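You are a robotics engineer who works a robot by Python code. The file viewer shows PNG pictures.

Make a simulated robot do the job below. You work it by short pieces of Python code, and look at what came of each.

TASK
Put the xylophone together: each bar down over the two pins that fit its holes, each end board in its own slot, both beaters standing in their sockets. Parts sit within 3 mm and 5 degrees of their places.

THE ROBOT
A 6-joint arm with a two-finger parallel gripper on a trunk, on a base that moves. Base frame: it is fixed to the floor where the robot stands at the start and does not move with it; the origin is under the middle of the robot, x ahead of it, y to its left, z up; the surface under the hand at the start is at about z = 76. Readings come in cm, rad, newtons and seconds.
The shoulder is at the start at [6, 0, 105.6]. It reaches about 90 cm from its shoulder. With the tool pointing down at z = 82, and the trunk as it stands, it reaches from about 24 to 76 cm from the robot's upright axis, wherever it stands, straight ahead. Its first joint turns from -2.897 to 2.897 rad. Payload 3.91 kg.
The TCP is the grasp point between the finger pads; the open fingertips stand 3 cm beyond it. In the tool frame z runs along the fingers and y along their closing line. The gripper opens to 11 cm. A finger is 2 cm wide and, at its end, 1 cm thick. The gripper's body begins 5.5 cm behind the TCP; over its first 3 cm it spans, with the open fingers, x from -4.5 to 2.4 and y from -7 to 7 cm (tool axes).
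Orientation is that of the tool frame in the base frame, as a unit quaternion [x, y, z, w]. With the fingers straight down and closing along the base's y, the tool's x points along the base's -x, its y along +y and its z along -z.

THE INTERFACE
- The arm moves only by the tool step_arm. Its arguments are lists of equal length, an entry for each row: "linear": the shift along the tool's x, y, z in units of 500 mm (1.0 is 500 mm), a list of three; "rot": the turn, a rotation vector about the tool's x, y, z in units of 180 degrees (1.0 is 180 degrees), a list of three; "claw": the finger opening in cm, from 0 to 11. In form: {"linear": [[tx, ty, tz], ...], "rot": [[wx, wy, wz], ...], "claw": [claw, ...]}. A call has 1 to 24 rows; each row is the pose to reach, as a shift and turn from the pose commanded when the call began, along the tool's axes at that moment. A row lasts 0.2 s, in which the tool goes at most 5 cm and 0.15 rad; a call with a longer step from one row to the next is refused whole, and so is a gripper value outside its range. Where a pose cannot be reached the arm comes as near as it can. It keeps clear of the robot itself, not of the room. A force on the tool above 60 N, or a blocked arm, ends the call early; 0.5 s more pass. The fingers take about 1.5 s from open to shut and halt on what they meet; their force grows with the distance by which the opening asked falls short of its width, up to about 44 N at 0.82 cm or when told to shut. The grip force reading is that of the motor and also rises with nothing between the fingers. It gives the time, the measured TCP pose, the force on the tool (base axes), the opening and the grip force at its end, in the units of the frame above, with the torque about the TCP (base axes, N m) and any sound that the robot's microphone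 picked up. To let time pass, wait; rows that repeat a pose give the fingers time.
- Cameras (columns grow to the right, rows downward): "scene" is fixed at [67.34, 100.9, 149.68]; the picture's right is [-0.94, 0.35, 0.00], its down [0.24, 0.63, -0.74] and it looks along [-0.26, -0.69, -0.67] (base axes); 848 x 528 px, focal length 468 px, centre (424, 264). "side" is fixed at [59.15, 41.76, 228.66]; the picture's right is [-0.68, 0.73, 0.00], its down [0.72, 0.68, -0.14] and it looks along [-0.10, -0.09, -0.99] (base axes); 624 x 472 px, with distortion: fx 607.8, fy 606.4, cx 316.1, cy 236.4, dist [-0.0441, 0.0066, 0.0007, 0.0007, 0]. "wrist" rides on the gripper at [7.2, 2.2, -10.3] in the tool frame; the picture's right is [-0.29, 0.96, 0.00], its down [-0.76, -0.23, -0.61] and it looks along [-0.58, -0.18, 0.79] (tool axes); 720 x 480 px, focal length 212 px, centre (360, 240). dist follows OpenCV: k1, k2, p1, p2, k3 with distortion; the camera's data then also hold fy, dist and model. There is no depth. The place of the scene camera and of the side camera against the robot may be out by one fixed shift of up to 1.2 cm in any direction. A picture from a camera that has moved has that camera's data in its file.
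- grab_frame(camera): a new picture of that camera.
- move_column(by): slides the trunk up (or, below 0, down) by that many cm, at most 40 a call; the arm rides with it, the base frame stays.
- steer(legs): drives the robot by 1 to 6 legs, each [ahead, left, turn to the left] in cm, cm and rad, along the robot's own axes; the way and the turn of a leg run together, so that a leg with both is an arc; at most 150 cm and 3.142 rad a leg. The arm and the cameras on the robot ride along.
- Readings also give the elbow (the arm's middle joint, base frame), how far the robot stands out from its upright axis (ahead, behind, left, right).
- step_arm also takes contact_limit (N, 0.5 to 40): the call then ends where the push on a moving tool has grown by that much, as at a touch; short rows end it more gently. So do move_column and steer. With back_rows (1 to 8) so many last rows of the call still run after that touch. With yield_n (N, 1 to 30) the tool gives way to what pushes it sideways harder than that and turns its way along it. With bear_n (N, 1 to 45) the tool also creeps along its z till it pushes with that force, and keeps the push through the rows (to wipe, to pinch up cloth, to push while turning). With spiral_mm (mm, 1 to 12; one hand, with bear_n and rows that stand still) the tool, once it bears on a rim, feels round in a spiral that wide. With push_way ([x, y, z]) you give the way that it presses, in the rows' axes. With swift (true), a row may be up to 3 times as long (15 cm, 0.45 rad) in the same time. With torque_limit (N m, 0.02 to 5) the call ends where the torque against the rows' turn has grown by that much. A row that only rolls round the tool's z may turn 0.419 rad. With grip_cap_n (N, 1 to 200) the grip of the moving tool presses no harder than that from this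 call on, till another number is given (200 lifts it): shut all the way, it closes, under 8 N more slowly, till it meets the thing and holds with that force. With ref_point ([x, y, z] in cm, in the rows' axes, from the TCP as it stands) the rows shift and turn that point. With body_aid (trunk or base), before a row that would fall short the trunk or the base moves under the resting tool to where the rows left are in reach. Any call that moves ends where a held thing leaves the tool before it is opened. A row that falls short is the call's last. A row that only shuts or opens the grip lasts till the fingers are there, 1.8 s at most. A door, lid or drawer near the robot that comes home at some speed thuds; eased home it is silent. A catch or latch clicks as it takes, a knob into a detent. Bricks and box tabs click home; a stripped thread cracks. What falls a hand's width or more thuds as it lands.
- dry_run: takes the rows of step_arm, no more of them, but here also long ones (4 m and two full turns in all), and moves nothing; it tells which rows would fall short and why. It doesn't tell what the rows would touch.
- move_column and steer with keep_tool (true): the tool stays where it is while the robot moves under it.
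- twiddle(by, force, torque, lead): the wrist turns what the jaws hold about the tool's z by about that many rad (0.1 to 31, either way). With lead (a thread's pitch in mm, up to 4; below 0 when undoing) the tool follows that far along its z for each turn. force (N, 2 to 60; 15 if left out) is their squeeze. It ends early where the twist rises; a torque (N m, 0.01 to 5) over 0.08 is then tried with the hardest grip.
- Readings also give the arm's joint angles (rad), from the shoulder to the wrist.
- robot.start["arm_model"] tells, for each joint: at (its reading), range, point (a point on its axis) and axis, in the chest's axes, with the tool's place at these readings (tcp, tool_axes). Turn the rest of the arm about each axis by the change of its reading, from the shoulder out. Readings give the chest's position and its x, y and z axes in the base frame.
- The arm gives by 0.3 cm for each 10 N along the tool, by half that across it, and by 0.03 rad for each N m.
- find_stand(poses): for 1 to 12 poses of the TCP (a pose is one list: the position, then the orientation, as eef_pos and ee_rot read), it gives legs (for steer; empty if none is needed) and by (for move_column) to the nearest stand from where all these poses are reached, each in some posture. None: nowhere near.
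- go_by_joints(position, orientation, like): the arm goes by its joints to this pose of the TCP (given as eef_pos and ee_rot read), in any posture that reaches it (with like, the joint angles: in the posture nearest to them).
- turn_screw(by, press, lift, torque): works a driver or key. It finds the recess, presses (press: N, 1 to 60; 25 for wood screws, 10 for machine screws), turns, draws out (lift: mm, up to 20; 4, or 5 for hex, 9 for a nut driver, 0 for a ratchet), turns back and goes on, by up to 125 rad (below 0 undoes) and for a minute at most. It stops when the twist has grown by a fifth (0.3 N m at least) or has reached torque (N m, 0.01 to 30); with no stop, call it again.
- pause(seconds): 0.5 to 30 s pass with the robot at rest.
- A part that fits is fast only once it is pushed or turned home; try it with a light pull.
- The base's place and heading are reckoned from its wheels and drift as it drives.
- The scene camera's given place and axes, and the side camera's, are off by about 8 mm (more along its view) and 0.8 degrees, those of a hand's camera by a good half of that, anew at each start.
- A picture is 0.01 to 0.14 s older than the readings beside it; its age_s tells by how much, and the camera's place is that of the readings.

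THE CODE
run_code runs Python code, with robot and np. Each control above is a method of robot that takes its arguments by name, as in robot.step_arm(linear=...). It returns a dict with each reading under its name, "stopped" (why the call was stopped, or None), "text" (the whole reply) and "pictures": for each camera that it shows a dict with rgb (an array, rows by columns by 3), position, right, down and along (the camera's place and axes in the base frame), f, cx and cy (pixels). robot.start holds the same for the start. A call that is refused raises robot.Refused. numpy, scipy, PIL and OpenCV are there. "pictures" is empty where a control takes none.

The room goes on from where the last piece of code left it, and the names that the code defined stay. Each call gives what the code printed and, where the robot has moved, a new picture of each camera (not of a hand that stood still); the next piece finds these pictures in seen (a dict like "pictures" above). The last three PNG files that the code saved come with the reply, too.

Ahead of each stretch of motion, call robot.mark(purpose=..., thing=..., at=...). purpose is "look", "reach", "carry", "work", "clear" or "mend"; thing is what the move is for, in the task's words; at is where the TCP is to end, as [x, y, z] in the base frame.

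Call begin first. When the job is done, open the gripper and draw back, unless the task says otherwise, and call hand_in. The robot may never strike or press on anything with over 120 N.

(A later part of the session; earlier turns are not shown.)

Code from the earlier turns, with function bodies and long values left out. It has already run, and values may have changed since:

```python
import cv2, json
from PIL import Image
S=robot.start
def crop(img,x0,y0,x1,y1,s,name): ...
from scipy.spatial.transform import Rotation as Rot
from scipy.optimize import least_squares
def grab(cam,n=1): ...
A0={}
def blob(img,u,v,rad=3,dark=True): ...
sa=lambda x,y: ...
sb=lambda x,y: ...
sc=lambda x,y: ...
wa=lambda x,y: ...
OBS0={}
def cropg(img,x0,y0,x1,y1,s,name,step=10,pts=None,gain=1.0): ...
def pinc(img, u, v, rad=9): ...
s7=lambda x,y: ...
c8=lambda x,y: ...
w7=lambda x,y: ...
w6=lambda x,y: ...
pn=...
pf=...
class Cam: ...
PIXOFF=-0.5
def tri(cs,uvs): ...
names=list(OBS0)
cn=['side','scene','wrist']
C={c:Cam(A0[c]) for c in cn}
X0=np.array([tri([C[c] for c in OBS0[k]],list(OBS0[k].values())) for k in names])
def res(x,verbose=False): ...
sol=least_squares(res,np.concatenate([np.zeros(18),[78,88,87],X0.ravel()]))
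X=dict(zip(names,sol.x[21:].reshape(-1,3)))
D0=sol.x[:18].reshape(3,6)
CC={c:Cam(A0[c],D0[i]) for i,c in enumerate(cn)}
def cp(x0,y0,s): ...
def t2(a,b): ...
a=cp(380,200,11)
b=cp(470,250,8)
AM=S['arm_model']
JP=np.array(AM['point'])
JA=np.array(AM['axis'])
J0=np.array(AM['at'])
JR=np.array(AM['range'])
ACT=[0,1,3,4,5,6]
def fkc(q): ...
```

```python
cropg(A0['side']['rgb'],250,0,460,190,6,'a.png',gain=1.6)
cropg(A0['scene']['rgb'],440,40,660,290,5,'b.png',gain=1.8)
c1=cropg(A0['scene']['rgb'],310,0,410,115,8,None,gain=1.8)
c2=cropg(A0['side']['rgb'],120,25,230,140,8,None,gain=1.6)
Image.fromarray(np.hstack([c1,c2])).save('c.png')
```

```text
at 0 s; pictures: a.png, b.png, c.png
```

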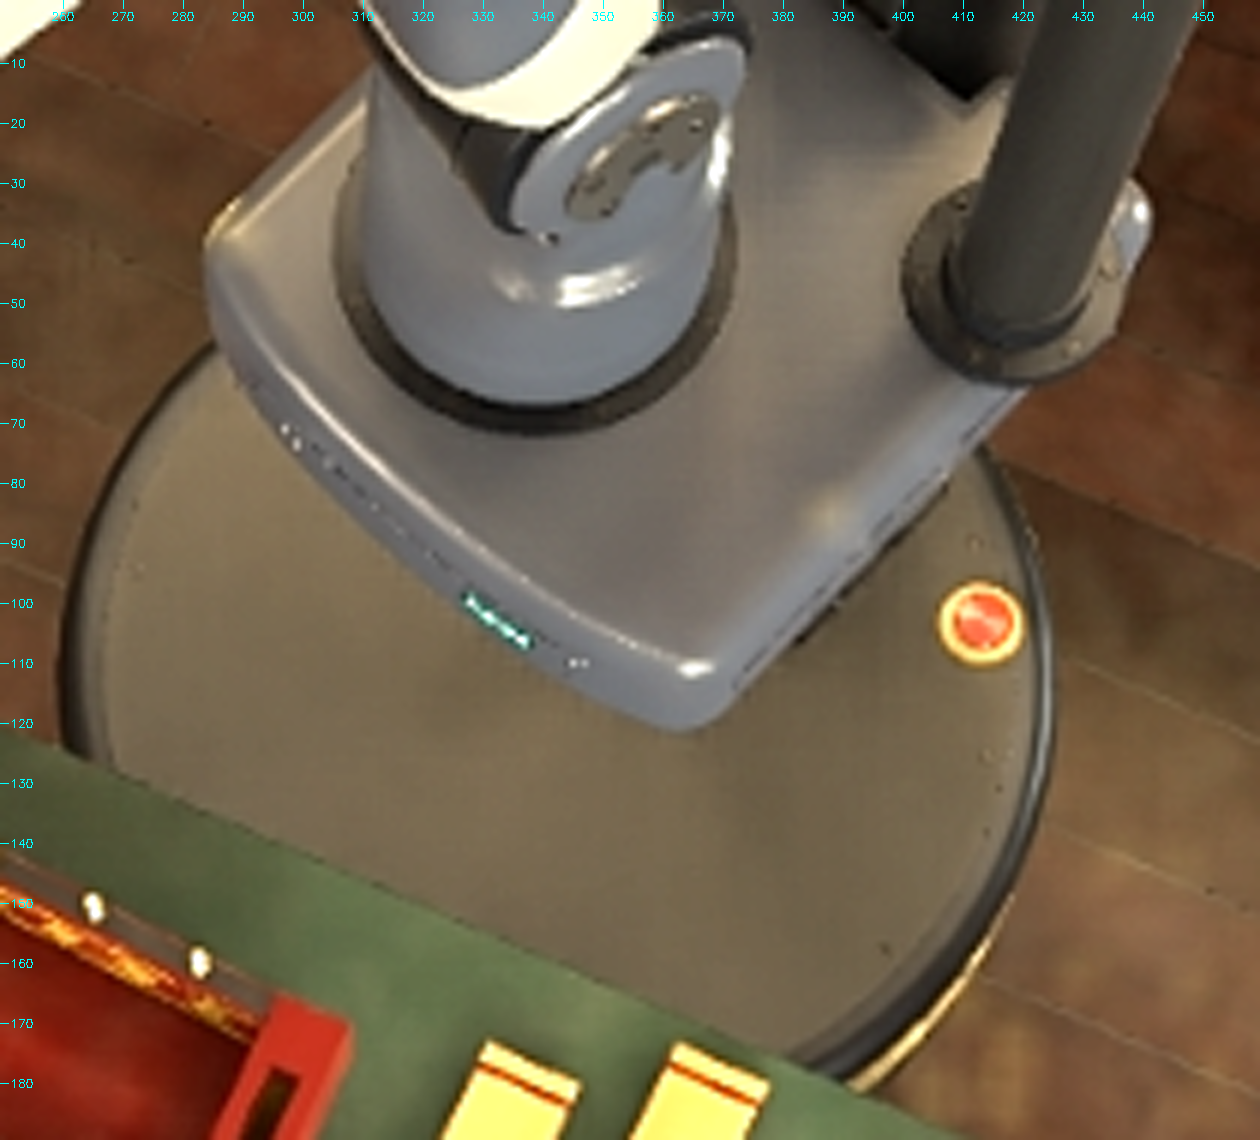

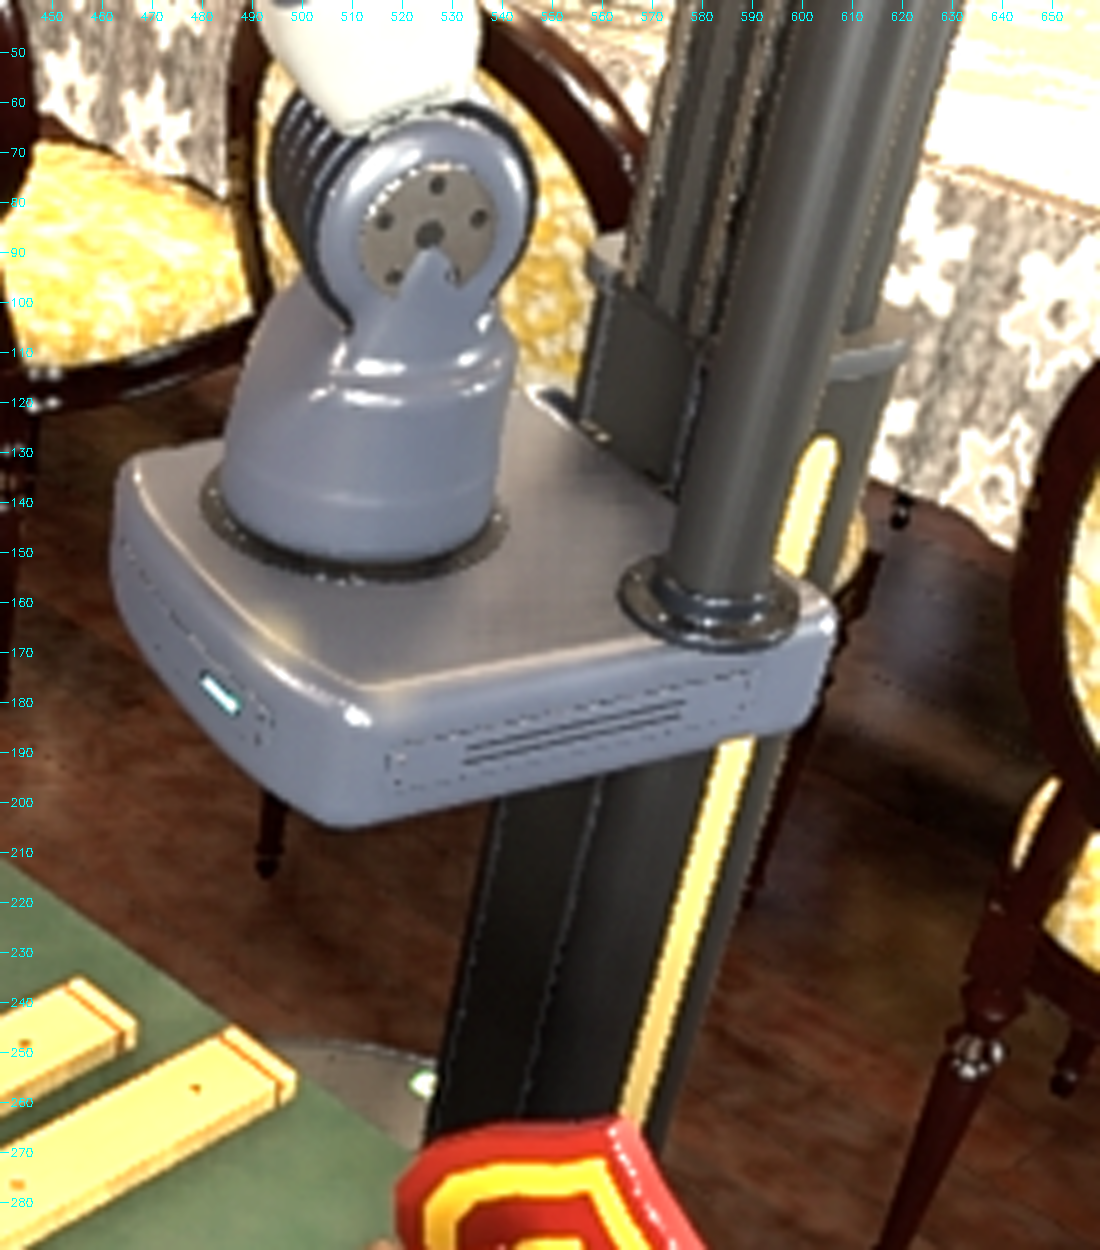

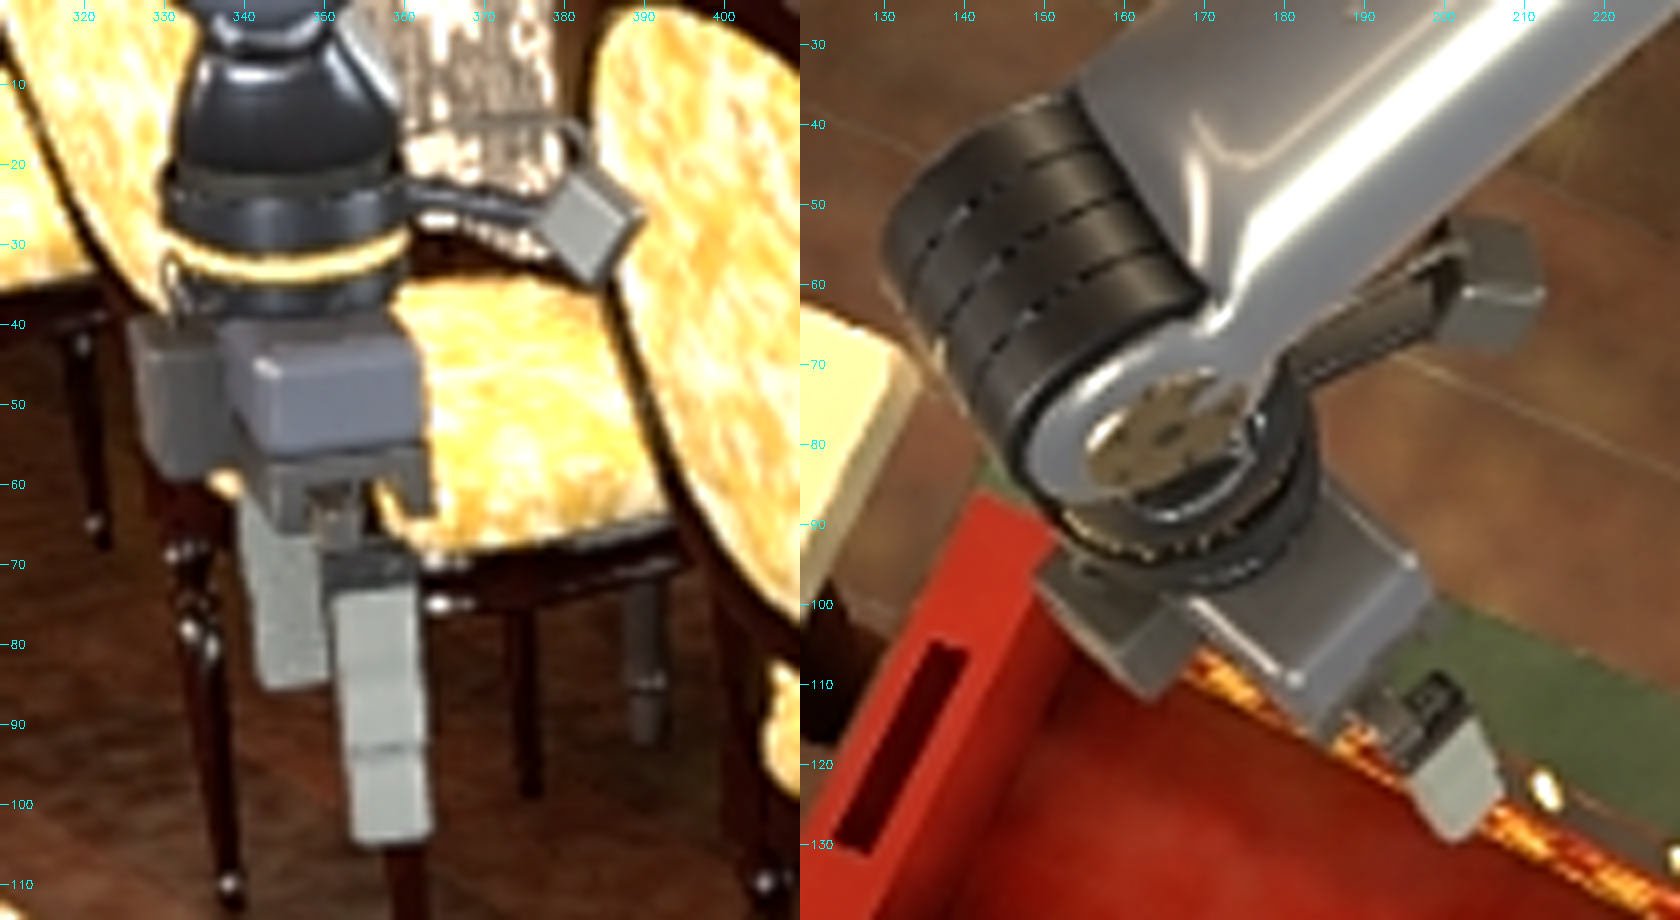

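```python
a=cp(250,0,6); b=cp(440,40,5)
print('LED',t2(a(498,620),b(220,693)))
print('corner top',t2(a(695,668),b(358,715)))
print('corner bottom',t2(a(680,730),b(335,828)))
a=cp(120-100,25,8); b=cp(310,0,8)
print('fingertip outer mid',t2(a(1483,825),b(392,840)))
print('housing corner',t2(a(1297,680),b(265,368)),t2(a(1412,562),b(412,358)))
for p in [(44.5,-3.5,103),(46.5,-3.5,103)]:
    print(CC['scene'].proj(p),CC['side'].proj(p))
TH=np.radians(18.95); EV=np.array([np.cos(TH),np.sin(TH),0]); EU=np.array([-np.sin(TH),np.cos(TH),0]); EZ=np.array([0,0,1.])
def Rdown(yaw): return Rot.from_euler('z',yaw).as_matrix()@np.diag([-1.,1,-1])
def ik(p,R,q0,chest,Rc):
    pc=Rc.T@(np.array(p)-chest); Rr=Rc.T@R
    def f(x):
        q=np.zeros(7); q[ACT]=x; t,Rt,_=fkc(q)
        return np.concatenate([t-pc,20*Rot.from_matrix(Rt@Rr.T).as_rotvec()])
    x0=np.clip(np.array(q0)[ACT],JR[ACT,0]+1e-4,JR[ACT,1]-1e-4)
    s=least_squares(f,x0,bounds=(JR[ACT,0],JR[ACT,1])); q=np.zeros(7); q[ACT]=s.x
    return q,np.linalg.norm(s.fun)
ch=np.array([8.9,1.5,105.6]); Rc=Rot.from_euler('z',0.33).as_matrix()
for b_ in 'ABCDEFGH':
    c=(X[b_+'0']+X[b_+'1'])/2; d=X[b_+'1']-X[b_+'0']; yaw=np.arctan2(d[1],d[0])
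    for z in (79.3,97):
        q,e=ik([c[0],c[1],z],Rdown(yaw),S['joint angles'],ch,Rc); print(b_,z,q.round(2),round(e,2))
for i in (0,7):
    c=(X[f'n{i}']+X[f'f{i}'])/2
    for z in (88,97):
        q,e=ik([c[0],c[1],z],Rdown(TH),S['joint angles'],ch,Rc); print(i,z,q.round(2),round(e,2))
```

```text
LED (array([17.2 ,  8.78, 84.37]), array([-0.07,  0.04]))
corner top (array([13.95, 16.66, 87.11]), array([ 0.36, -0.17]))
corner bottom (array([14.39, 16.91, 80.68]), array([ 0.24, -0.11]))
fingertip outer mid (array([ 45.38,  -3.42, 103.04]), array([-0.15,  0.1 ]))
housing corner (array([ 47.3 ,  -4.77, 115.91]), array([-0.42,  0.3 ])) (array([ 43.23,  -4.9 , 115.7 ]), array([-0.4 ,  0.28]))
[362.32432251 104.02061415] [207.40428277 124.71394819]
[353.95184136 105.2415268 ] [200.91439934 131.28999353]
A 79.3 [ 0.49  1.35  0.    0.65 -0.    1.14 -1.73] 0.0
A 97 [ 0.49  1.11  0.    0.58 -0.    1.45 -1.73] 0.0
B 79.3 [ 0.07  1.1   0.    1.22 -0.    0.82 -1.29] 0.0
B 97 [ 0.07  0.79  0.    1.18 -0.    1.17 -1.29] 0.0
C 79.3 [ 0.01  1.35  0.    0.65 -0.    1.14 -1.58] 0.0
C 97 [ 0.01  1.1   0.    0.59 -0.    1.44 -1.58] 0.0
D 79.3 [-0.33  1.26  0.    0.84 -0.    1.04  0.31] 0.0
D 97 [-0.33  1.    0.    0.79 -0.    1.35  0.31] 0.0
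E 79.3 [-0.38  0.83  0.    1.97 -0.    0.35  0.4 ] 0.0
E 97 [-0.38  0.34  0.    1.92 -0.    0.89  0.4 ] 0.0
F 79.3 [-0.66  0.82  0.    2.    0.    0.32  0.68] 0.0
F 97 [-0.66  0.32  0.    1.94  0.    0.88  0.68] 0.0
G 79.3 [-0.66  1.07  0.    1.28  0.    0.79 -1.  ] 0.0
G 97 [-0.66  0.76  0.    1.23  0.    1.15 -1.  ] 0.0
H 79.3 [-0.62  1.22  0.    0.93  0.    0.99 -0.98] 0.0
H 97 [-0.62  0.95  0.    0.88  0.    1.31 -0.98] 0.0
0 88 [ 0.89  0.75  0.    1.59 -0.    0.79 -0.89] 0.0
0 97 [ 0.89  0.58  0.    1.54 -0.    1.02 -0.89] 0.0
7 88 [ 0.03  0.48  0.    2.15 -0.    0.51 -0.03] 0.0
7 97 [ 0.03  0.21  0.    2.08 -0.    0.85 -0.03] 0.0
at 0 s; pictures: none, as the robot has not moved
```

```python
def show(r):
    print({k:r.get(k) for k in ['stopped','time','eef_pos','ee_rot','ft_force','moment','grip_width','gripper_force','robot x, y, heading','chest position']})
robot.mark(purpose="reach",thing="longest bar",at=[54.5,6.7,106])
r=robot.steer(legs=[[8.5,0,0.33]])
print(r['text']); LAST=r
```

```text
time: 1.5
eef_pos: [54.12, 6.97, 105.9]
ee_rot: [-0.168, 0.986, -0.001, -0.001]
ft_force: [-0.6, -0.2, 0.6]
moment: [0.01, 0.0, 0.0]
grip_width: 10.98
gripper_force: 0.0
joint angles: [0.251, 0.361, 0.0, 1.557, -0.002, 1.223, -0.25]
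elbow: [23.52, 4.18, 140.58]
trunk travel left (down, up): [-49.6, 9.4]
robot x, y, heading: [7.63, 1.51, 0.332]
stands out: [50.1, 29.6, 29.6, 29.6]
chest position: [8.11, 1.41, 105.7]
chest axes: [[0.9436, 0.3312, -0.0002], [-0.3312, 0.9436, -0.0002], [0.0001, 0.0002, 1.0]]
at 2 s; pictures: scene, wrist, side
```

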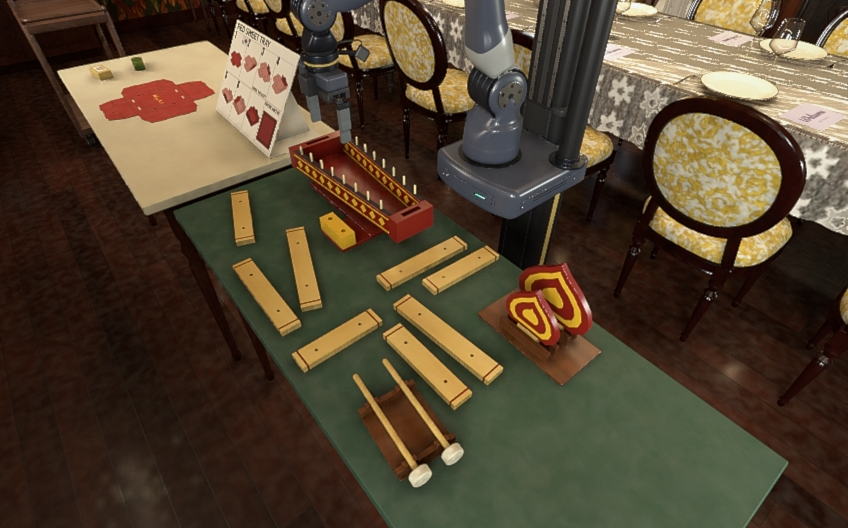

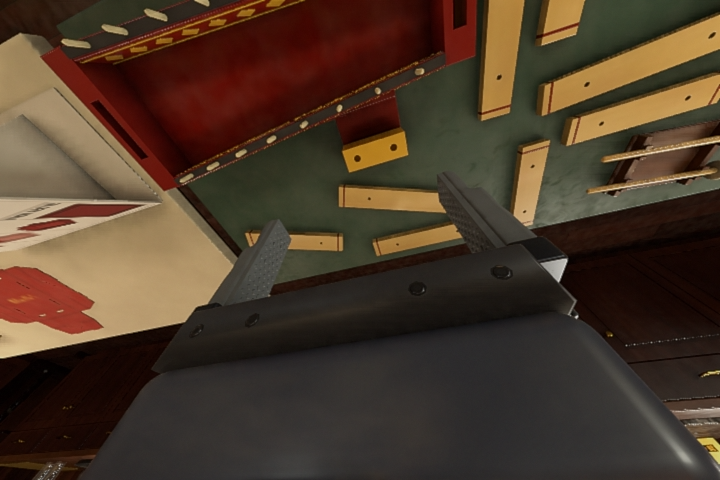

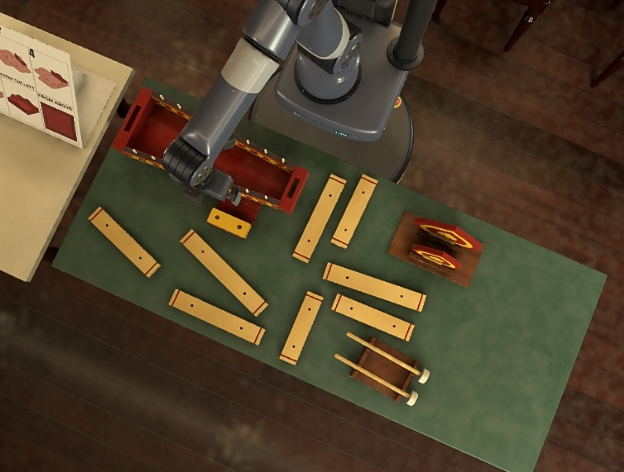

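```python
def pose(r): return np.array(r['eef_pos'],float),Rot.from_quat(r['ee_rot']).as_matrix()
print(LAST['eef_pos'],LAST['ee_rot'],LAST['joint angles'])
W1,r_=grab('wrist',4)
print({k:v for k,v in W1.items() if k not in('rgb','f32')})
for pic,rr in ((A0['wrist'],S),(W1,LAST)):
    p,R=pose(rr); c=Cam(pic); print((R.T@(c.t-p)).round(3),(R.T@c.R).round(4).T)
c=Cam(W1,D0[2])
pts=[c.proj(X[k]) for k in X]
cropg(W1['rgb'],30,0,390,270,4,'a.png',step=20,pts=pts)
cropg(W1['rgb'],360,0,720,270,4,'b.png',step=20,pts=pts)
```

```text
[54.12, 6.97, 105.9] [-0.168, 0.986, -0.001, -0.001] [0.251, 0.361, 0.0, 1.557, -0.002, 1.223, -0.25]
{'position': array([ 46.58,   6.6 , 116.31]), 'right': array([-4.280e-02,  9.991e-01, -5.000e-04]), 'down': array([0.7933, 0.0343, 0.6079]), 'along': array([ 0.6073,  0.0257, -0.794 ]), 'f': 211.9, 'cx': 360.0, 'cy': 240.0, 'age_s': 0.029}
[  7.21   2.12 -10.29] [[-2.898e-01  9.571e-01  4.000e-04]
 [-7.601e-01 -2.299e-01 -6.077e-01]
 [-5.815e-01 -1.764e-01  7.942e-01]]
[  7.261   2.131 -10.397] [[-0.2904  0.9569 -0.0018]
 [-0.7585 -0.2313 -0.6093]
 [-0.5834 -0.1756  0.793 ]]
at 2 s; pictures: a.png, b.png
```

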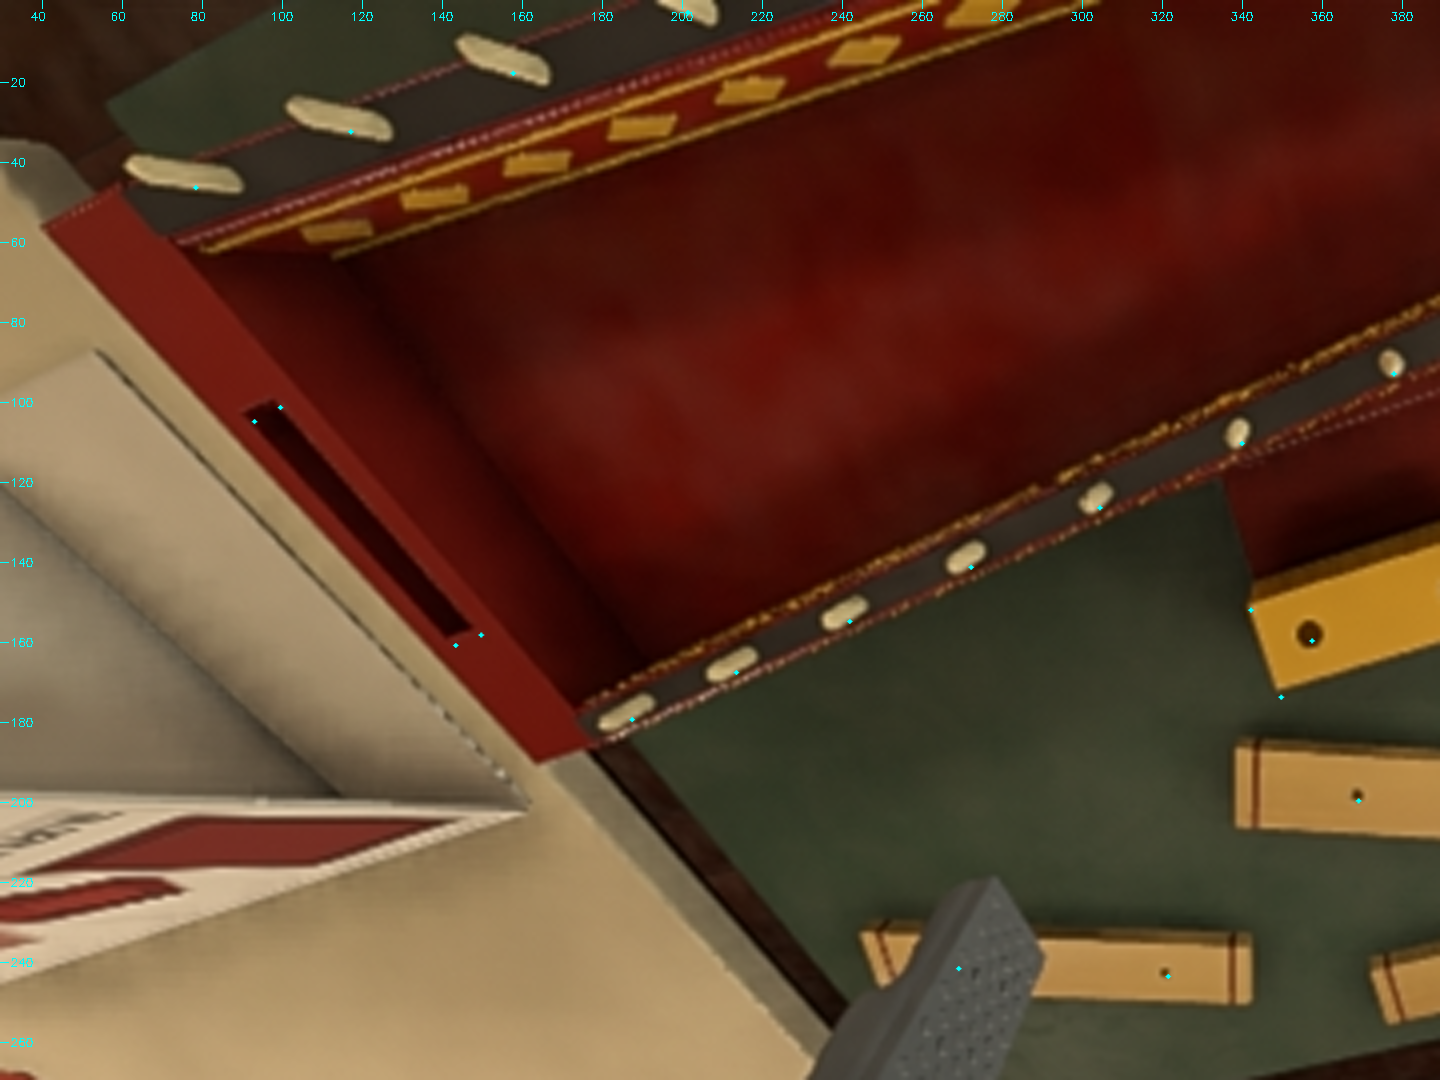

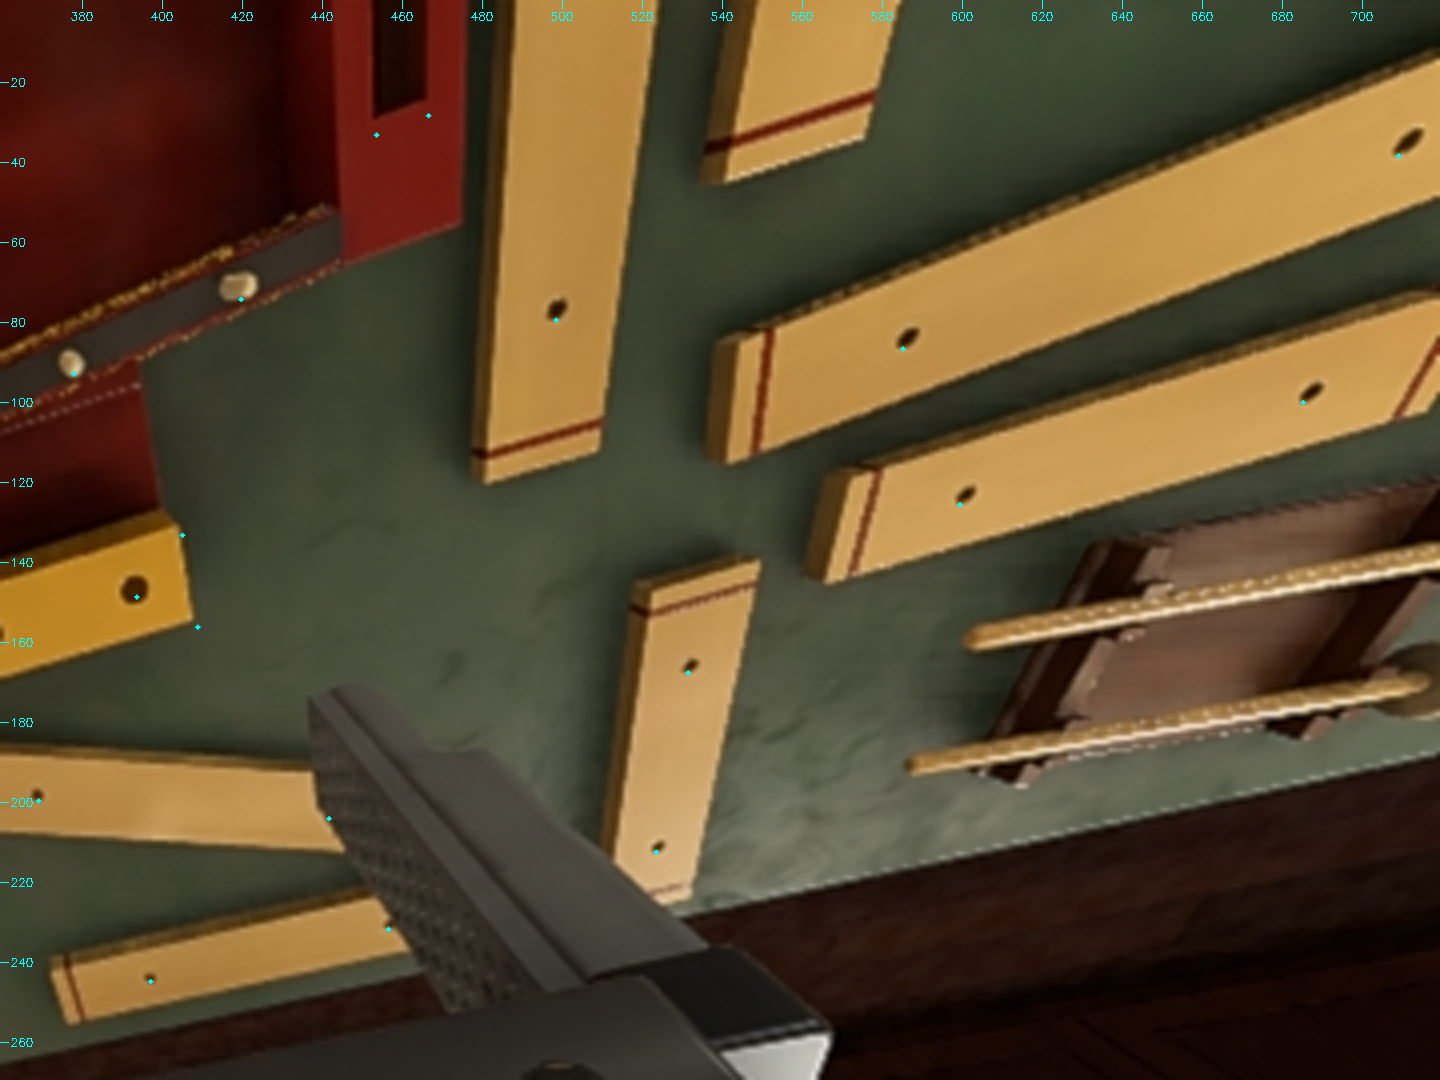

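```python
HE_t=np.array([7.21,2.15,-10.3]); _c=Cam(A0['wrist']); HE_R=np.diag([-1.,1,-1]).T@_c.R
def toolpose(pic):
    c=Cam(pic); R=c.R@HE_R.T; return c.t-R@HE_t,R
PIN=dict(r=0.3,h=2.4,ch=0.3,rt=0.15)
def pin_poly(cam,Xm):
    an=np.linspace(0,2*np.pi,24,endpoint=False); cs=np.stack([np.cos(an),np.sin(an),0*an],1)
    P=np.vstack([Xm+PIN['r']*cs-[0,0,PIN['h']/2],Xm+PIN['r']*cs+[0,0,PIN['h']/2-PIN['ch']],Xm+PIN['rt']*cs+[0,0,PIN['h']/2]])
    return cv2.convexHull(cam.proj(P).astype(np.float32))[:,0]
def circ_poly(cam,Xm,r,ax=None):
    an=np.linspace(0,2*np.pi,32,endpoint=False); cs=np.stack([np.cos(an),np.sin(an),0*an],1)
    if ax is not None: cs=cs@ax.T
    return cam.proj(Xm+r*cs).astype(np.float32)
def pcent(poly):
    m=cv2.moments(poly.reshape(-1,1,2)); return np.array([m['m10'],m['m01']])/m['m00'],abs(m['m00'])
def detect(img,poly,bright,search=3.0,tol=(0.55,1.7)):
    cen,area=pcent(poly); s=4; mg=int(search+4)
    x0,y0=(np.floor(poly.min(0))-mg).astype(int); x1,y1=(np.ceil(poly.max(0))+mg+1).astype(int)
    Hh,Ww=img.shape[:2]
    if poly[:,0].min()<1 or poly[:,1].min()<1 or poly[:,0].max()>Ww-2 or poly[:,1].max()>Hh-2: return None
    x0=max(x0,0);y0=max(y0,0);x1=min(x1,Ww);y1=min(y1,Hh)
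    w=cv2.resize(img[y0:y1,x0:x1].astype(np.float32),None,fx=s,fy=s,interpolation=cv2.INTER_CUBIC)
    g=w[...,1] if bright else -(w[...,0]+w[...,1])/2
    M=np.zeros(g.shape,np.uint8); cv2.fillConvexPoly(M,np.round(((poly-[x0,y0]+.5)*s-.5)*16).astype(np.int32),1,cv2.LINE_8,4)
    ring=cv2.dilate(M,cv2.getStructuringElement(cv2.MORPH_ELLIPSE,(21,21)))-cv2.dilate(M,cv2.getStructuringElement(cv2.MORPH_ELLIPSE,(9,9)))
    K=(M/M.sum()-ring/max(ring.sum(),1)).astype(np.float32); n=int(search*s)
    sc_=cv2.matchTemplate(cv2.copyMakeBorder(g,n,n,n,n,cv2.BORDER_REPLICATE),K,cv2.TM_CCORR)
    iy,ix=np.unravel_index(sc_.argmax(),sc_.shape); dy,dx=iy-n,ix-n
    M=np.roll(M,(dy,dx),(0,1)); ring=np.roll(ring,(dy,dx),(0,1))
    fg=np.median(g[M>0]); bg=np.median(g[ring>0])
    if fg-bg<25: return None
    m=((g>bg+(0.42 if bright else 0.5)*(fg-bg))).astype(np.uint8)
    nn,lab=cv2.connectedComponents(m); ids=lab[(M>0)&(m>0)]
    if len(ids)==0: return None
    mm=(lab==np.bincount(ids).argmax()).astype(np.uint8)
    ys,xs=np.nonzero(mm); ar=len(xs)/s/s/area
    if not tol[0]<ar<tol[1]: return None
    return np.array([(xs.mean()+.5)/s-.5+x0,(ys.mean()+.5)/s-.5+y0]),ar
RH=0.35; RS=0.62
def observe(pic,cam,keys,search=3.0,verbose=True):
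    o={}; info=[]
    for k in keys:
        Xk=X[k]
        if ((Xk-cam.t)@cam.R)[2]<3: continue
        if k[0] in 'nf': poly=pin_poly(cam,Xk); br=True
        elif k[0] in 'ABCDEFGH': poly=circ_poly(cam,Xk,RH); br=False
        elif k[0]=='S': poly=circ_poly(cam,Xk,RS); br=False
        else: continue
        d=detect(pic['f32'],poly,br,search)
        if d is None: continue
        o[k]=d[0]-(pcent(poly)[0]-cam.proj(Xk)); info.append(f"{k}:{(o[k]-cam.proj(Xk)).round(1)} a{d[1]:.2f}")
    if verbose: print('; '.join(info))
    return o
VIEWS=[]
for c in cn:
    o=observe(A0[c],CC[c],[k for k in X if c in OBS0[k]],1.5)
    for k in OBS0:
        if k[0] in 'LM' and c in OBS0[k]: o[k]=np.array(OBS0[k][c])
    VIEWS.append(dict(cam=c,pic=A0[c],obs=o,epoch=0))
o=observe(W1,Cam(W1,D0[2]),[k for k in X if k not in('A0','B1','C1')],5)
b4=cp(30,0,4); b5=cp(360,0,4)
o.update(Lno=np.array(b4(241,412)),Lni=np.array(b4(272,399)),Lfo=np.array(b4(449,639)),Lfi=np.array(b4(474,628)),Mfi=np.array(b5(374,120)),Mfo=np.array(b5(427,98)))
VIEWS.append(dict(cam='wrist',pic=W1,obs=o,epoch=1))
```

```text
A0:[-0.   0.1] a1.18; A1:[-0.2 -0.1] a1.24; B0:[ 0. -0.] a1.11; B1:[-0.1 -0.1] a1.12; C0:[-0.1 -0. ] a1.11; C1:[ 0.  -0.1] a1.08; D0:[ 0.  -0.1] a1.13; D1:[ 0.  -0.1] a1.02; E0:[-0.1 -0. ] a1.12; E1:[0. 0.] a1.01; F0:[-0.  -0.1] a1.11; F1:[0.1 0. ] a1.09; G0:[ 0. -0.] a1.10; G1:[-0.1  0.1] a1.05; H0:[ 0.  -0.1] a1.09; H1:[ 0.1 -0. ] a1.05; S0:[-0.  -0.1] a0.84; S1:[ 0.  -0.1] a0.84; n3:[-0.1 -0.2] a1.04; n4:[-0.1 -0.1] a1.09; n5:[-0.2 -0.1] a1.03; n6:[-0.1 -0.2] a1.05; n7:[-0.1 -0.2] a1.12; f0:[-0.2 -0.1] a1.08; f1:[-0.  -0.2] a1.07; f2:[-0.2 -0.1] a1.04; f3:[-0.  -0.2] a1.09; f4:[-0. -0.] a1.10; f5:[-0.1 -0. ] a1.06; f6:[0.  0.2] a1.11; f7:[-0.1 -0.3] a1.09
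A0:[0.1 0.1] a1.38; A1:[ 0.1 -0.1] a1.35; B0:[-0.  -0.1] a1.34; B1:[-0.  0.] a1.10; C0:[0.  0.1] a1.13; C1:[0.  0.1] a1.05; D0:[-0.  0.] a1.10; D1:[0.1 0. ] a1.02; E0:[0. 0.] a1.24; E1:[-0.  -0.1] a1.15; F0:[-0.1 -0. ] a1.07; F1:[ 0.1 -0. ] a1.16; G0:[0.  0.1] a1.03; G1:[ 0. -0.] a0.99; H0:[0. 0.] a1.02; H1:[-0.  0.] a0.98; S0:[0.1 0. ] a0.94; S1:[-0.1  0. ] a0.89; n0:[ 0.1 -0.1] a1.41; n1:[-0.1 -0.1] a1.29; n2:[-0.1 -0.3] a1.37; n3:[-0.  -0.2] a1.32; n4:[-0.  -0.2] a1.30; n5:[ 0.1 -0.2] a1.27; n6:[-0.1 -0.1] a1.28; n7:[ 0.  -0.1] a1.26; f0:[-0. -0.] a1.22; f1:[ 0.1 -0.2] a1.38; f2:[ 0.1 -0.1] a1.42; f3:[-0.1 -0.4] a1.26; f4:[-0.  -0.3] a1.14; f5:[-0.1 -0.3] a1.17; f6:[-0.1 -0.3] a1.14; f7:[-0.1 -0. ] a1.19
A0:[-0.1 -0.1] a1.27; A1:[-0.2 -0.2] a1.21; B1:[-0.  -0.1] a1.03; C1:[-0. -0.] a1.13; D0:[0. 0.] a1.02; D1:[-0.   0.1] a1.05; E1:[0. 0.] a0.92; S0:[0.  0.1] a0.81; S1:[-0.  0.] a0.79; n0:[-0.2  0.4] a1.13; n1:[-0.1  0.1] a1.06; n2:[-0.   0.1] a1.04; n3:[0. 0.] a1.05; n4:[-0.  0.] a1.03; n5:[ 0.1 -0. ] a1.02; n6:[ 0.2 -0.1] a0.96; f0:[-0.1  0.3] a1.05; f1:[0.  0.3] a1.07; f2:[0.  0.3] a1.02; f3:[0.1 0.2] a1.00; f5:[0.1 0.1] a1.08; f6:[0.8 0.3] a0.97; f7:[1.1 0.1] a0.91
A1:[-0.8 -0.9] a1.12; B0:[-0.3 -1.4] a1.02; C0:[-0.1 -0.9] a1.20; D0:[ 0.6 -1.7] a1.01; D1:[ 0.5 -1.3] a1.09; E1:[ 0.2 -2.6] a0.91; G0:[ 1.2 -2.7] a0.92; G1:[ 2.5 -3.5] a0.94; H0:[ 1.5 -2.4] a0.96; H1:[ 2.1 -2.5] a0.97; S0:[-0.6 -1.6] a0.80; S1:[-0.5 -1.7] a0.78; n0:[-3.4 -3.3] a0.96; n1:[-3.2 -3.3] a0.95; n2:[-2.7 -3.5] a0.95; f0:[-1.9 -0.6] a1.20; f1:[-1.6 -1.4] a1.06; f2:[-1.7 -1.8] a0.98; f3:[-1.5 -2.2] a0.97; f4:[-1.  -2.2] a0.96; f5:[-1.  -2.4] a0.98; f6:[-0.5 -2.5] a1.01; f7:[-0.4 -3.2] a1.03
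at 2 s; pictures: none, as the robot has not moved
```

```python
RS=0.555
from scipy.sparse import lil_matrix
for k in ['Y1','Y2','Y3','Y4']: X.pop(k,None)
STATE=dict(fix={'side':D0[0].copy(),'scene':D0[1].copy()},he=D0[2].copy(),ep={0:np.zeros(3)},z=np.array([77.11,86.34,84.83,80.37]))
EPOCH=1
def viewcam(v,fix,he,ep,dv):
    if v['cam']!='wrist': return Cam(v['pic'],fix[v['cam']])
    if 'c0' not in v: v['c0']=Cam(v['pic'])
    import copy
    c=copy.copy(v['c0']); d=he+dv
    c.t=c.t+c.R@d[:3]; c.R=c.R@Rot.from_rotvec(d[3:]).as_matrix()
    if v['epoch']!=EPOCH:
        e=ep[v['epoch']]; Rz=Rot.from_euler('z',e[2]).as_matrix(); c.t=Rz@c.t+[e[0],e[1],0]; c.R=Rz@c.R
    return c
def BA(verbose=True,sv=(0.03,0.001)):
    keys=sorted({k for v in VIEWS for k in v['obs']}); ki={k:i for i,k in enumerate(keys)}
    eps=sorted({v['epoch'] for v in VIEWS if v['cam']=='wrist'}-{EPOCH}); wv=[i for i,v in enumerate(VIEWS) if v['cam']=='wrist']
    x0=np.concatenate([STATE['fix']['side'],STATE['fix']['scene'],STATE['he'],STATE['z']]+[STATE['ep'].get(e,np.zeros(3)) for e in eps]+[VIEWS[i].get('dv',np.zeros(6)) for i in wv]+[X[k] for k in keys])
    grp=np.array([0 if k[0] in 'ABCDEFGH' else 1 if k[0] in 'nf' else 2 if k[0] in 'LM' else 3 if k[0]=='S' else -1 for k in keys])
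    idx=[(np.array([ki[k] for k in v['obs']]),np.array(list(v['obs'].values())),np.array([0.4 if k[0] in 'LM' else 0.25 if k[0] in 'nf' else 0.12 for k in v['obs']])) for v in VIEWS]
    def unpack(x):
        fix={'side':x[:6],'scene':x[6:12]}; he=x[12:18]; z=x[18:22]; n=22
        ep={e:x[n+3*j:n+3*j+3] for j,e in enumerate(eps)}; n+=3*len(eps)
        dv={i:x[n+6*j:n+6*j+6] for j,i in enumerate(wv)}; n+=6*len(wv)
        return fix,he,z,ep,dv,x[n:].reshape(-1,3)
    def f(x,rep=False):
        fix,he,z,ep,dv,P=unpack(x); r=[]
        for i,v in enumerate(VIEWS):
            c=viewcam(v,fix,he,ep,dv.get(i)); e=c.proj(P[idx[i][0]])-idx[i][1]; r.append((e/idx[i][2][:,None]).ravel())
            if rep:
                print(i,v['cam'],len(e),'rms',np.sqrt((e**2).mean()).round(2),[ (k,ee.round(1).tolist()) for k,ee in zip(v['obs'],e) if np.abs(ee).max()>0.7], dv[i].round(4) if i in dv else '')
        r.append(((P[:,2]-z[grp])/0.01)[grp>=0])
        for c in fix: r+= [fix[c][:3]/1.0,fix[c][3:]/0.012]
        r+=[he[:3]/0.3,he[3:]/0.006]
        for e in ep: r.append(ep[e]/[2,2,.03])
        for i in dv: r+=[dv[i][:3]/sv[0],dv[i][3:]/sv[1]]
        return np.concatenate(r)
    s=least_squares(f,x0,loss='soft_l1',f_scale=2.0,x_scale='jac',max_nfev=25)
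    fix,he,z,ep,dv,P=unpack(s.x)
    STATE.update(fix=fix,he=he,z=z,ep=ep)
    for i in dv: VIEWS[i]['dv']=dv[i]
    for k in keys: X[k]=P[ki[k]].copy()
    if verbose:
        f(s.x,True); cov=np.linalg.pinv(s.jac.T@s.jac); sd=np.sqrt(np.diag(cov))
        print('he',he.round(4),'sd',sd[12:18].round(4)); print('z',z.round(2),sd[18:22].round(2),'ep',{e:v.round(4) for e,v in ep.items()})
    for c in fix: CC[c]=Cam(A0[c],fix[c])
def wcam(pic): return Cam(pic,STATE['he'])
BA()
def pair(a,b):
    d=X[b]-X[a]; return (X[a]+X[b])/2,np.arctan2(d[1],d[0]),np.linalg.norm(d[:2])
for b_ in 'BGCEAHFD': c,y,l=pair(b_+'0',b_+'1'); print(b_,c.round(2),np.degrees(y).round(2),l.round(2))
for i in range(8): c,y,l=pair(f'n{i}',f'f{i}'); print(i,c.round(2),np.degrees(y).round(2),l.round(2))

def cur():
    pic,_=grab('wrist',1); return toolpose(pic)
def plan(p0,R0,c0,wps,vmax=4.6,wmax=0.14,rad=6.0,ease=1.5,vend=None):
    # wps: list of (p,R or None,claw or None); corners rounded; R and claw interpolated along the way
    P=[np.array(p0,float)]+[np.array(w[0],float) for w in wps]
    Rs=[R0]+[w[1] for w in wps]; Cs=[c0]+[w[2] for w in wps]
    L=np.concatenate([[0],np.cumsum([max(np.linalg.norm(P[i+1]-P[i]),1e-3) for i in range(len(P)-1)])])
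    s=np.linspace(0,L[-1],600); Q=np.stack([np.interp(s,L,np.array(P)[:,j]) for j in range(3)],1)
    for i in range(1,len(P)-1):
        d=min(rad,0.5*(L[i]-L[i-1]),0.5*(L[i+1]-L[i])); m=np.abs(s-L[i])<d
        a=P[i]+(P[i-1]-P[i])*d/(L[i]-L[i-1]); b=P[i]+(P[i+1]-P[i])*d/(L[i+1]-L[i]); t=((s[m]-L[i]+d)/(2*d))[:,None]
        Q[m]=(1-t)**2*a+2*t*(1-t)*P[i]+t*t*b
    from scipy.spatial.transform import Slerp
    if Rs[-1] is None: Rs[-1]=[r for r in Rs if r is not None][-1]
    if Cs[-1] is None: Cs[-1]=[r for r in Cs if r is not None][-1]
    ir=[i for i in range(len(P)) if Rs[i] is not None]; ic=[i for i in range(len(P)) if Cs[i] is not None]
    RR=Slerp(L[ir],Rot.from_matrix(np.array([Rs[i] for i in ir])))(np.clip(s,0,L[-1])); CCl=np.interp(s,L[ic],[Cs[i] for i in ic])
    dt=np.maximum(np.linalg.norm(np.diff(Q,axis=0),axis=1)/vmax,(RR[1:]*RR[:-1].inv()).magnitude()/wmax)+1e-9
    T=np.concatenate([[0],np.cumsum(dt)])
    n=int(np.ceil(T[-1]+ease)); tt=np.linspace(0,n,400); e=min(ease,n/2)+1e-6
    vv=np.minimum(1,np.minimum(tt,n-tt)/e); S_=np.concatenate([[0],np.cumsum((vv[1:]+vv[:-1])/2)]); S_*=T[-1]/S_[-1]
    si=np.interp(np.interp(np.arange(1,n+1),tt,S_),T,s)
    sl=Slerp(s,RR)
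    return [(np.array([np.interp(x,s,Q[:,j]) for j in range(3)]),sl(min(x,s[-1])).as_matrix(),float(np.interp(x,s,CCl))) for x in si]
def torows(rows,p0,R0):
    return dict(linear=[(R0.T@(p-p0)/50).tolist() for p,R,c in rows],rot=[(Rot.from_matrix(R0.T@R).as_rotvec()/np.pi).tolist() for p,R,c in rows],claw=[float(np.clip(c,0,11)) for p,R,c in rows])
CL=11.0; CMD=cur()
def run(rows,**kw):
    global CMD,CL,LAST
    while rows:
        part,rows=(rows,[]) if len(rows)<=24 else (rows[:24],rows[24:])
        r=robot.step_arm(**torows(part,*CMD),**kw); LAST=r; CL=part[-1][2]
        if r['stopped']:
            CMD=cur(); print('STOPPED',r['stopped']); break
        CMD=(part[-1][0],part[-1][1])
    p,R=cur()
    print('t',r['time'],'pos',p.round(2),'err',(p-CMD[0]).round(2),Rot.from_matrix(R@CMD[1].T).as_rotvec().round(4),'F',r['ft_force'],'M',r['moment'],'grip',r['grip_width'],r['gripper_force'])
    ex=[l for l in r['text'].split('\n') if l.split(':')[0] not in ('time','eef_pos','ee_rot','ft_force','moment','grip_width','gripper_force','joint angles','elbow','trunk travel left (down, up)','robot x, y, heading','stands out','chest position','chest axes')]
    if ex: print(ex)
    return r
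def go(wps,pk={},**kw): return run(plan(CMD[0],CMD[1],CL,wps,**pk),**kw)
print(CMD)
```

```text
0 side 39 rms 0.1 [] 
1 scene 42 rms 0.13 [] 
2 wrist 29 rms 0.12 [] [-0.0001  0.0026 -0.0035 -0.0004  0.0004  0.0003]
3 wrist 29 rms 0.1 [] [ 0.0008 -0.0028  0.0039  0.0004 -0.0004 -0.0002]
he [ 0.0724 -0.0192  0.0449  0.0011 -0.0008  0.0023] sd [0.2885 0.2861 0.284  0.0011 0.0029 0.0037]
z [77.14 86.44 84.87 80.41] [0.45 0.4  0.41 0.43] ep {0: array([-0.291 , -0.2033,  0.0019])}
B [66.1  16.85 77.14] 88.5 15.03
G [43.05 46.98 77.14] 113.99 14.31
C [75.22 23.23 77.14] 108.59 13.58
E [39.54 25.07 77.14] 17.8 12.86
A [77.7  -7.21 77.14] 89.72 12.15
H [48.94 51.74 77.15] 110.25 11.41
F [32.2  30.34 77.14] 17.61 10.72
D [62.85 40.54 77.14] 19.91 9.96
0 [ 52.07 -20.49  86.44] 18.98 15.07
1 [ 50.48 -15.89  86.44] 18.88 14.32
2 [ 48.9  -11.3   86.44] 18.97 13.59
3 [47.32 -6.72 86.44] 19.11 12.88
4 [45.75 -2.13 86.44] 18.94 12.15
5 [44.16  2.45 86.44] 19.02 11.43
6 [42.6   7.04 86.44] 19.09 10.72
7 [41.03 11.65 86.44] 18.93 9.96
(array([ 54.09757796,   6.95332553, 106.01156407]), array([[-9.43792566e-01, -3.30538270e-01,  2.11289690e-04],
       [-3.30538290e-01,  9.43792580e-01, -6.81065392e-05],
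       [-1.76901824e-04, -1.34117778e-04, -9.99999975e-01]]))
at 2 s; pictures: none, as the robot has not moved
```

```python
c,y,l=pair('B0','B1')
robot.mark(purpose="reach",thing="longest bar",at=[c[0],c[1],79.4])
go([([c[0],c[1],92],Rdown(y),7.0),([c[0],c[1],85],Rdown(y),6.5)])
ONTABLE=set('ABCDEFGH'); 
def look(keys=None,search=4,add=True,n=3,verbose=True):
    pic,_=grab('wrist',n)
    if keys is None: keys=[k for k in X if (k[0] in ONTABLE) or k[0] in 'nfS']
    o=observe(pic,wcam(pic),keys,search,verbose)
    return pic,o
pic,o=look()
cropg(pic['rgb'],0,0,720,330,2,'a.png',step=20,pts=list(o.values()))
```

```text
t 5.0 pos [65.8  16.99 84.99] err [-0.3   0.14 -0.01] [-0.0022  0.0038 -0.0035] F [0.4, -0.6, 0.2] M [-0.02, -0.03, 0.01] grip 6.54 0.0
["joints allow a turn about the tool's z of: [4.189, -1.571]"]
B0:[-3.1  0.7] a0.96; B1:[-1.1  1.6] a0.93; C0:[-2.6  2.1] a0.91; E1:[0.4 1. ] a0.92; F1:[1.3 0.8] a0.91; S1:[-0.8  0.7] a1.03
at 5 s; pictures: scene, wrist, side, a.png
```

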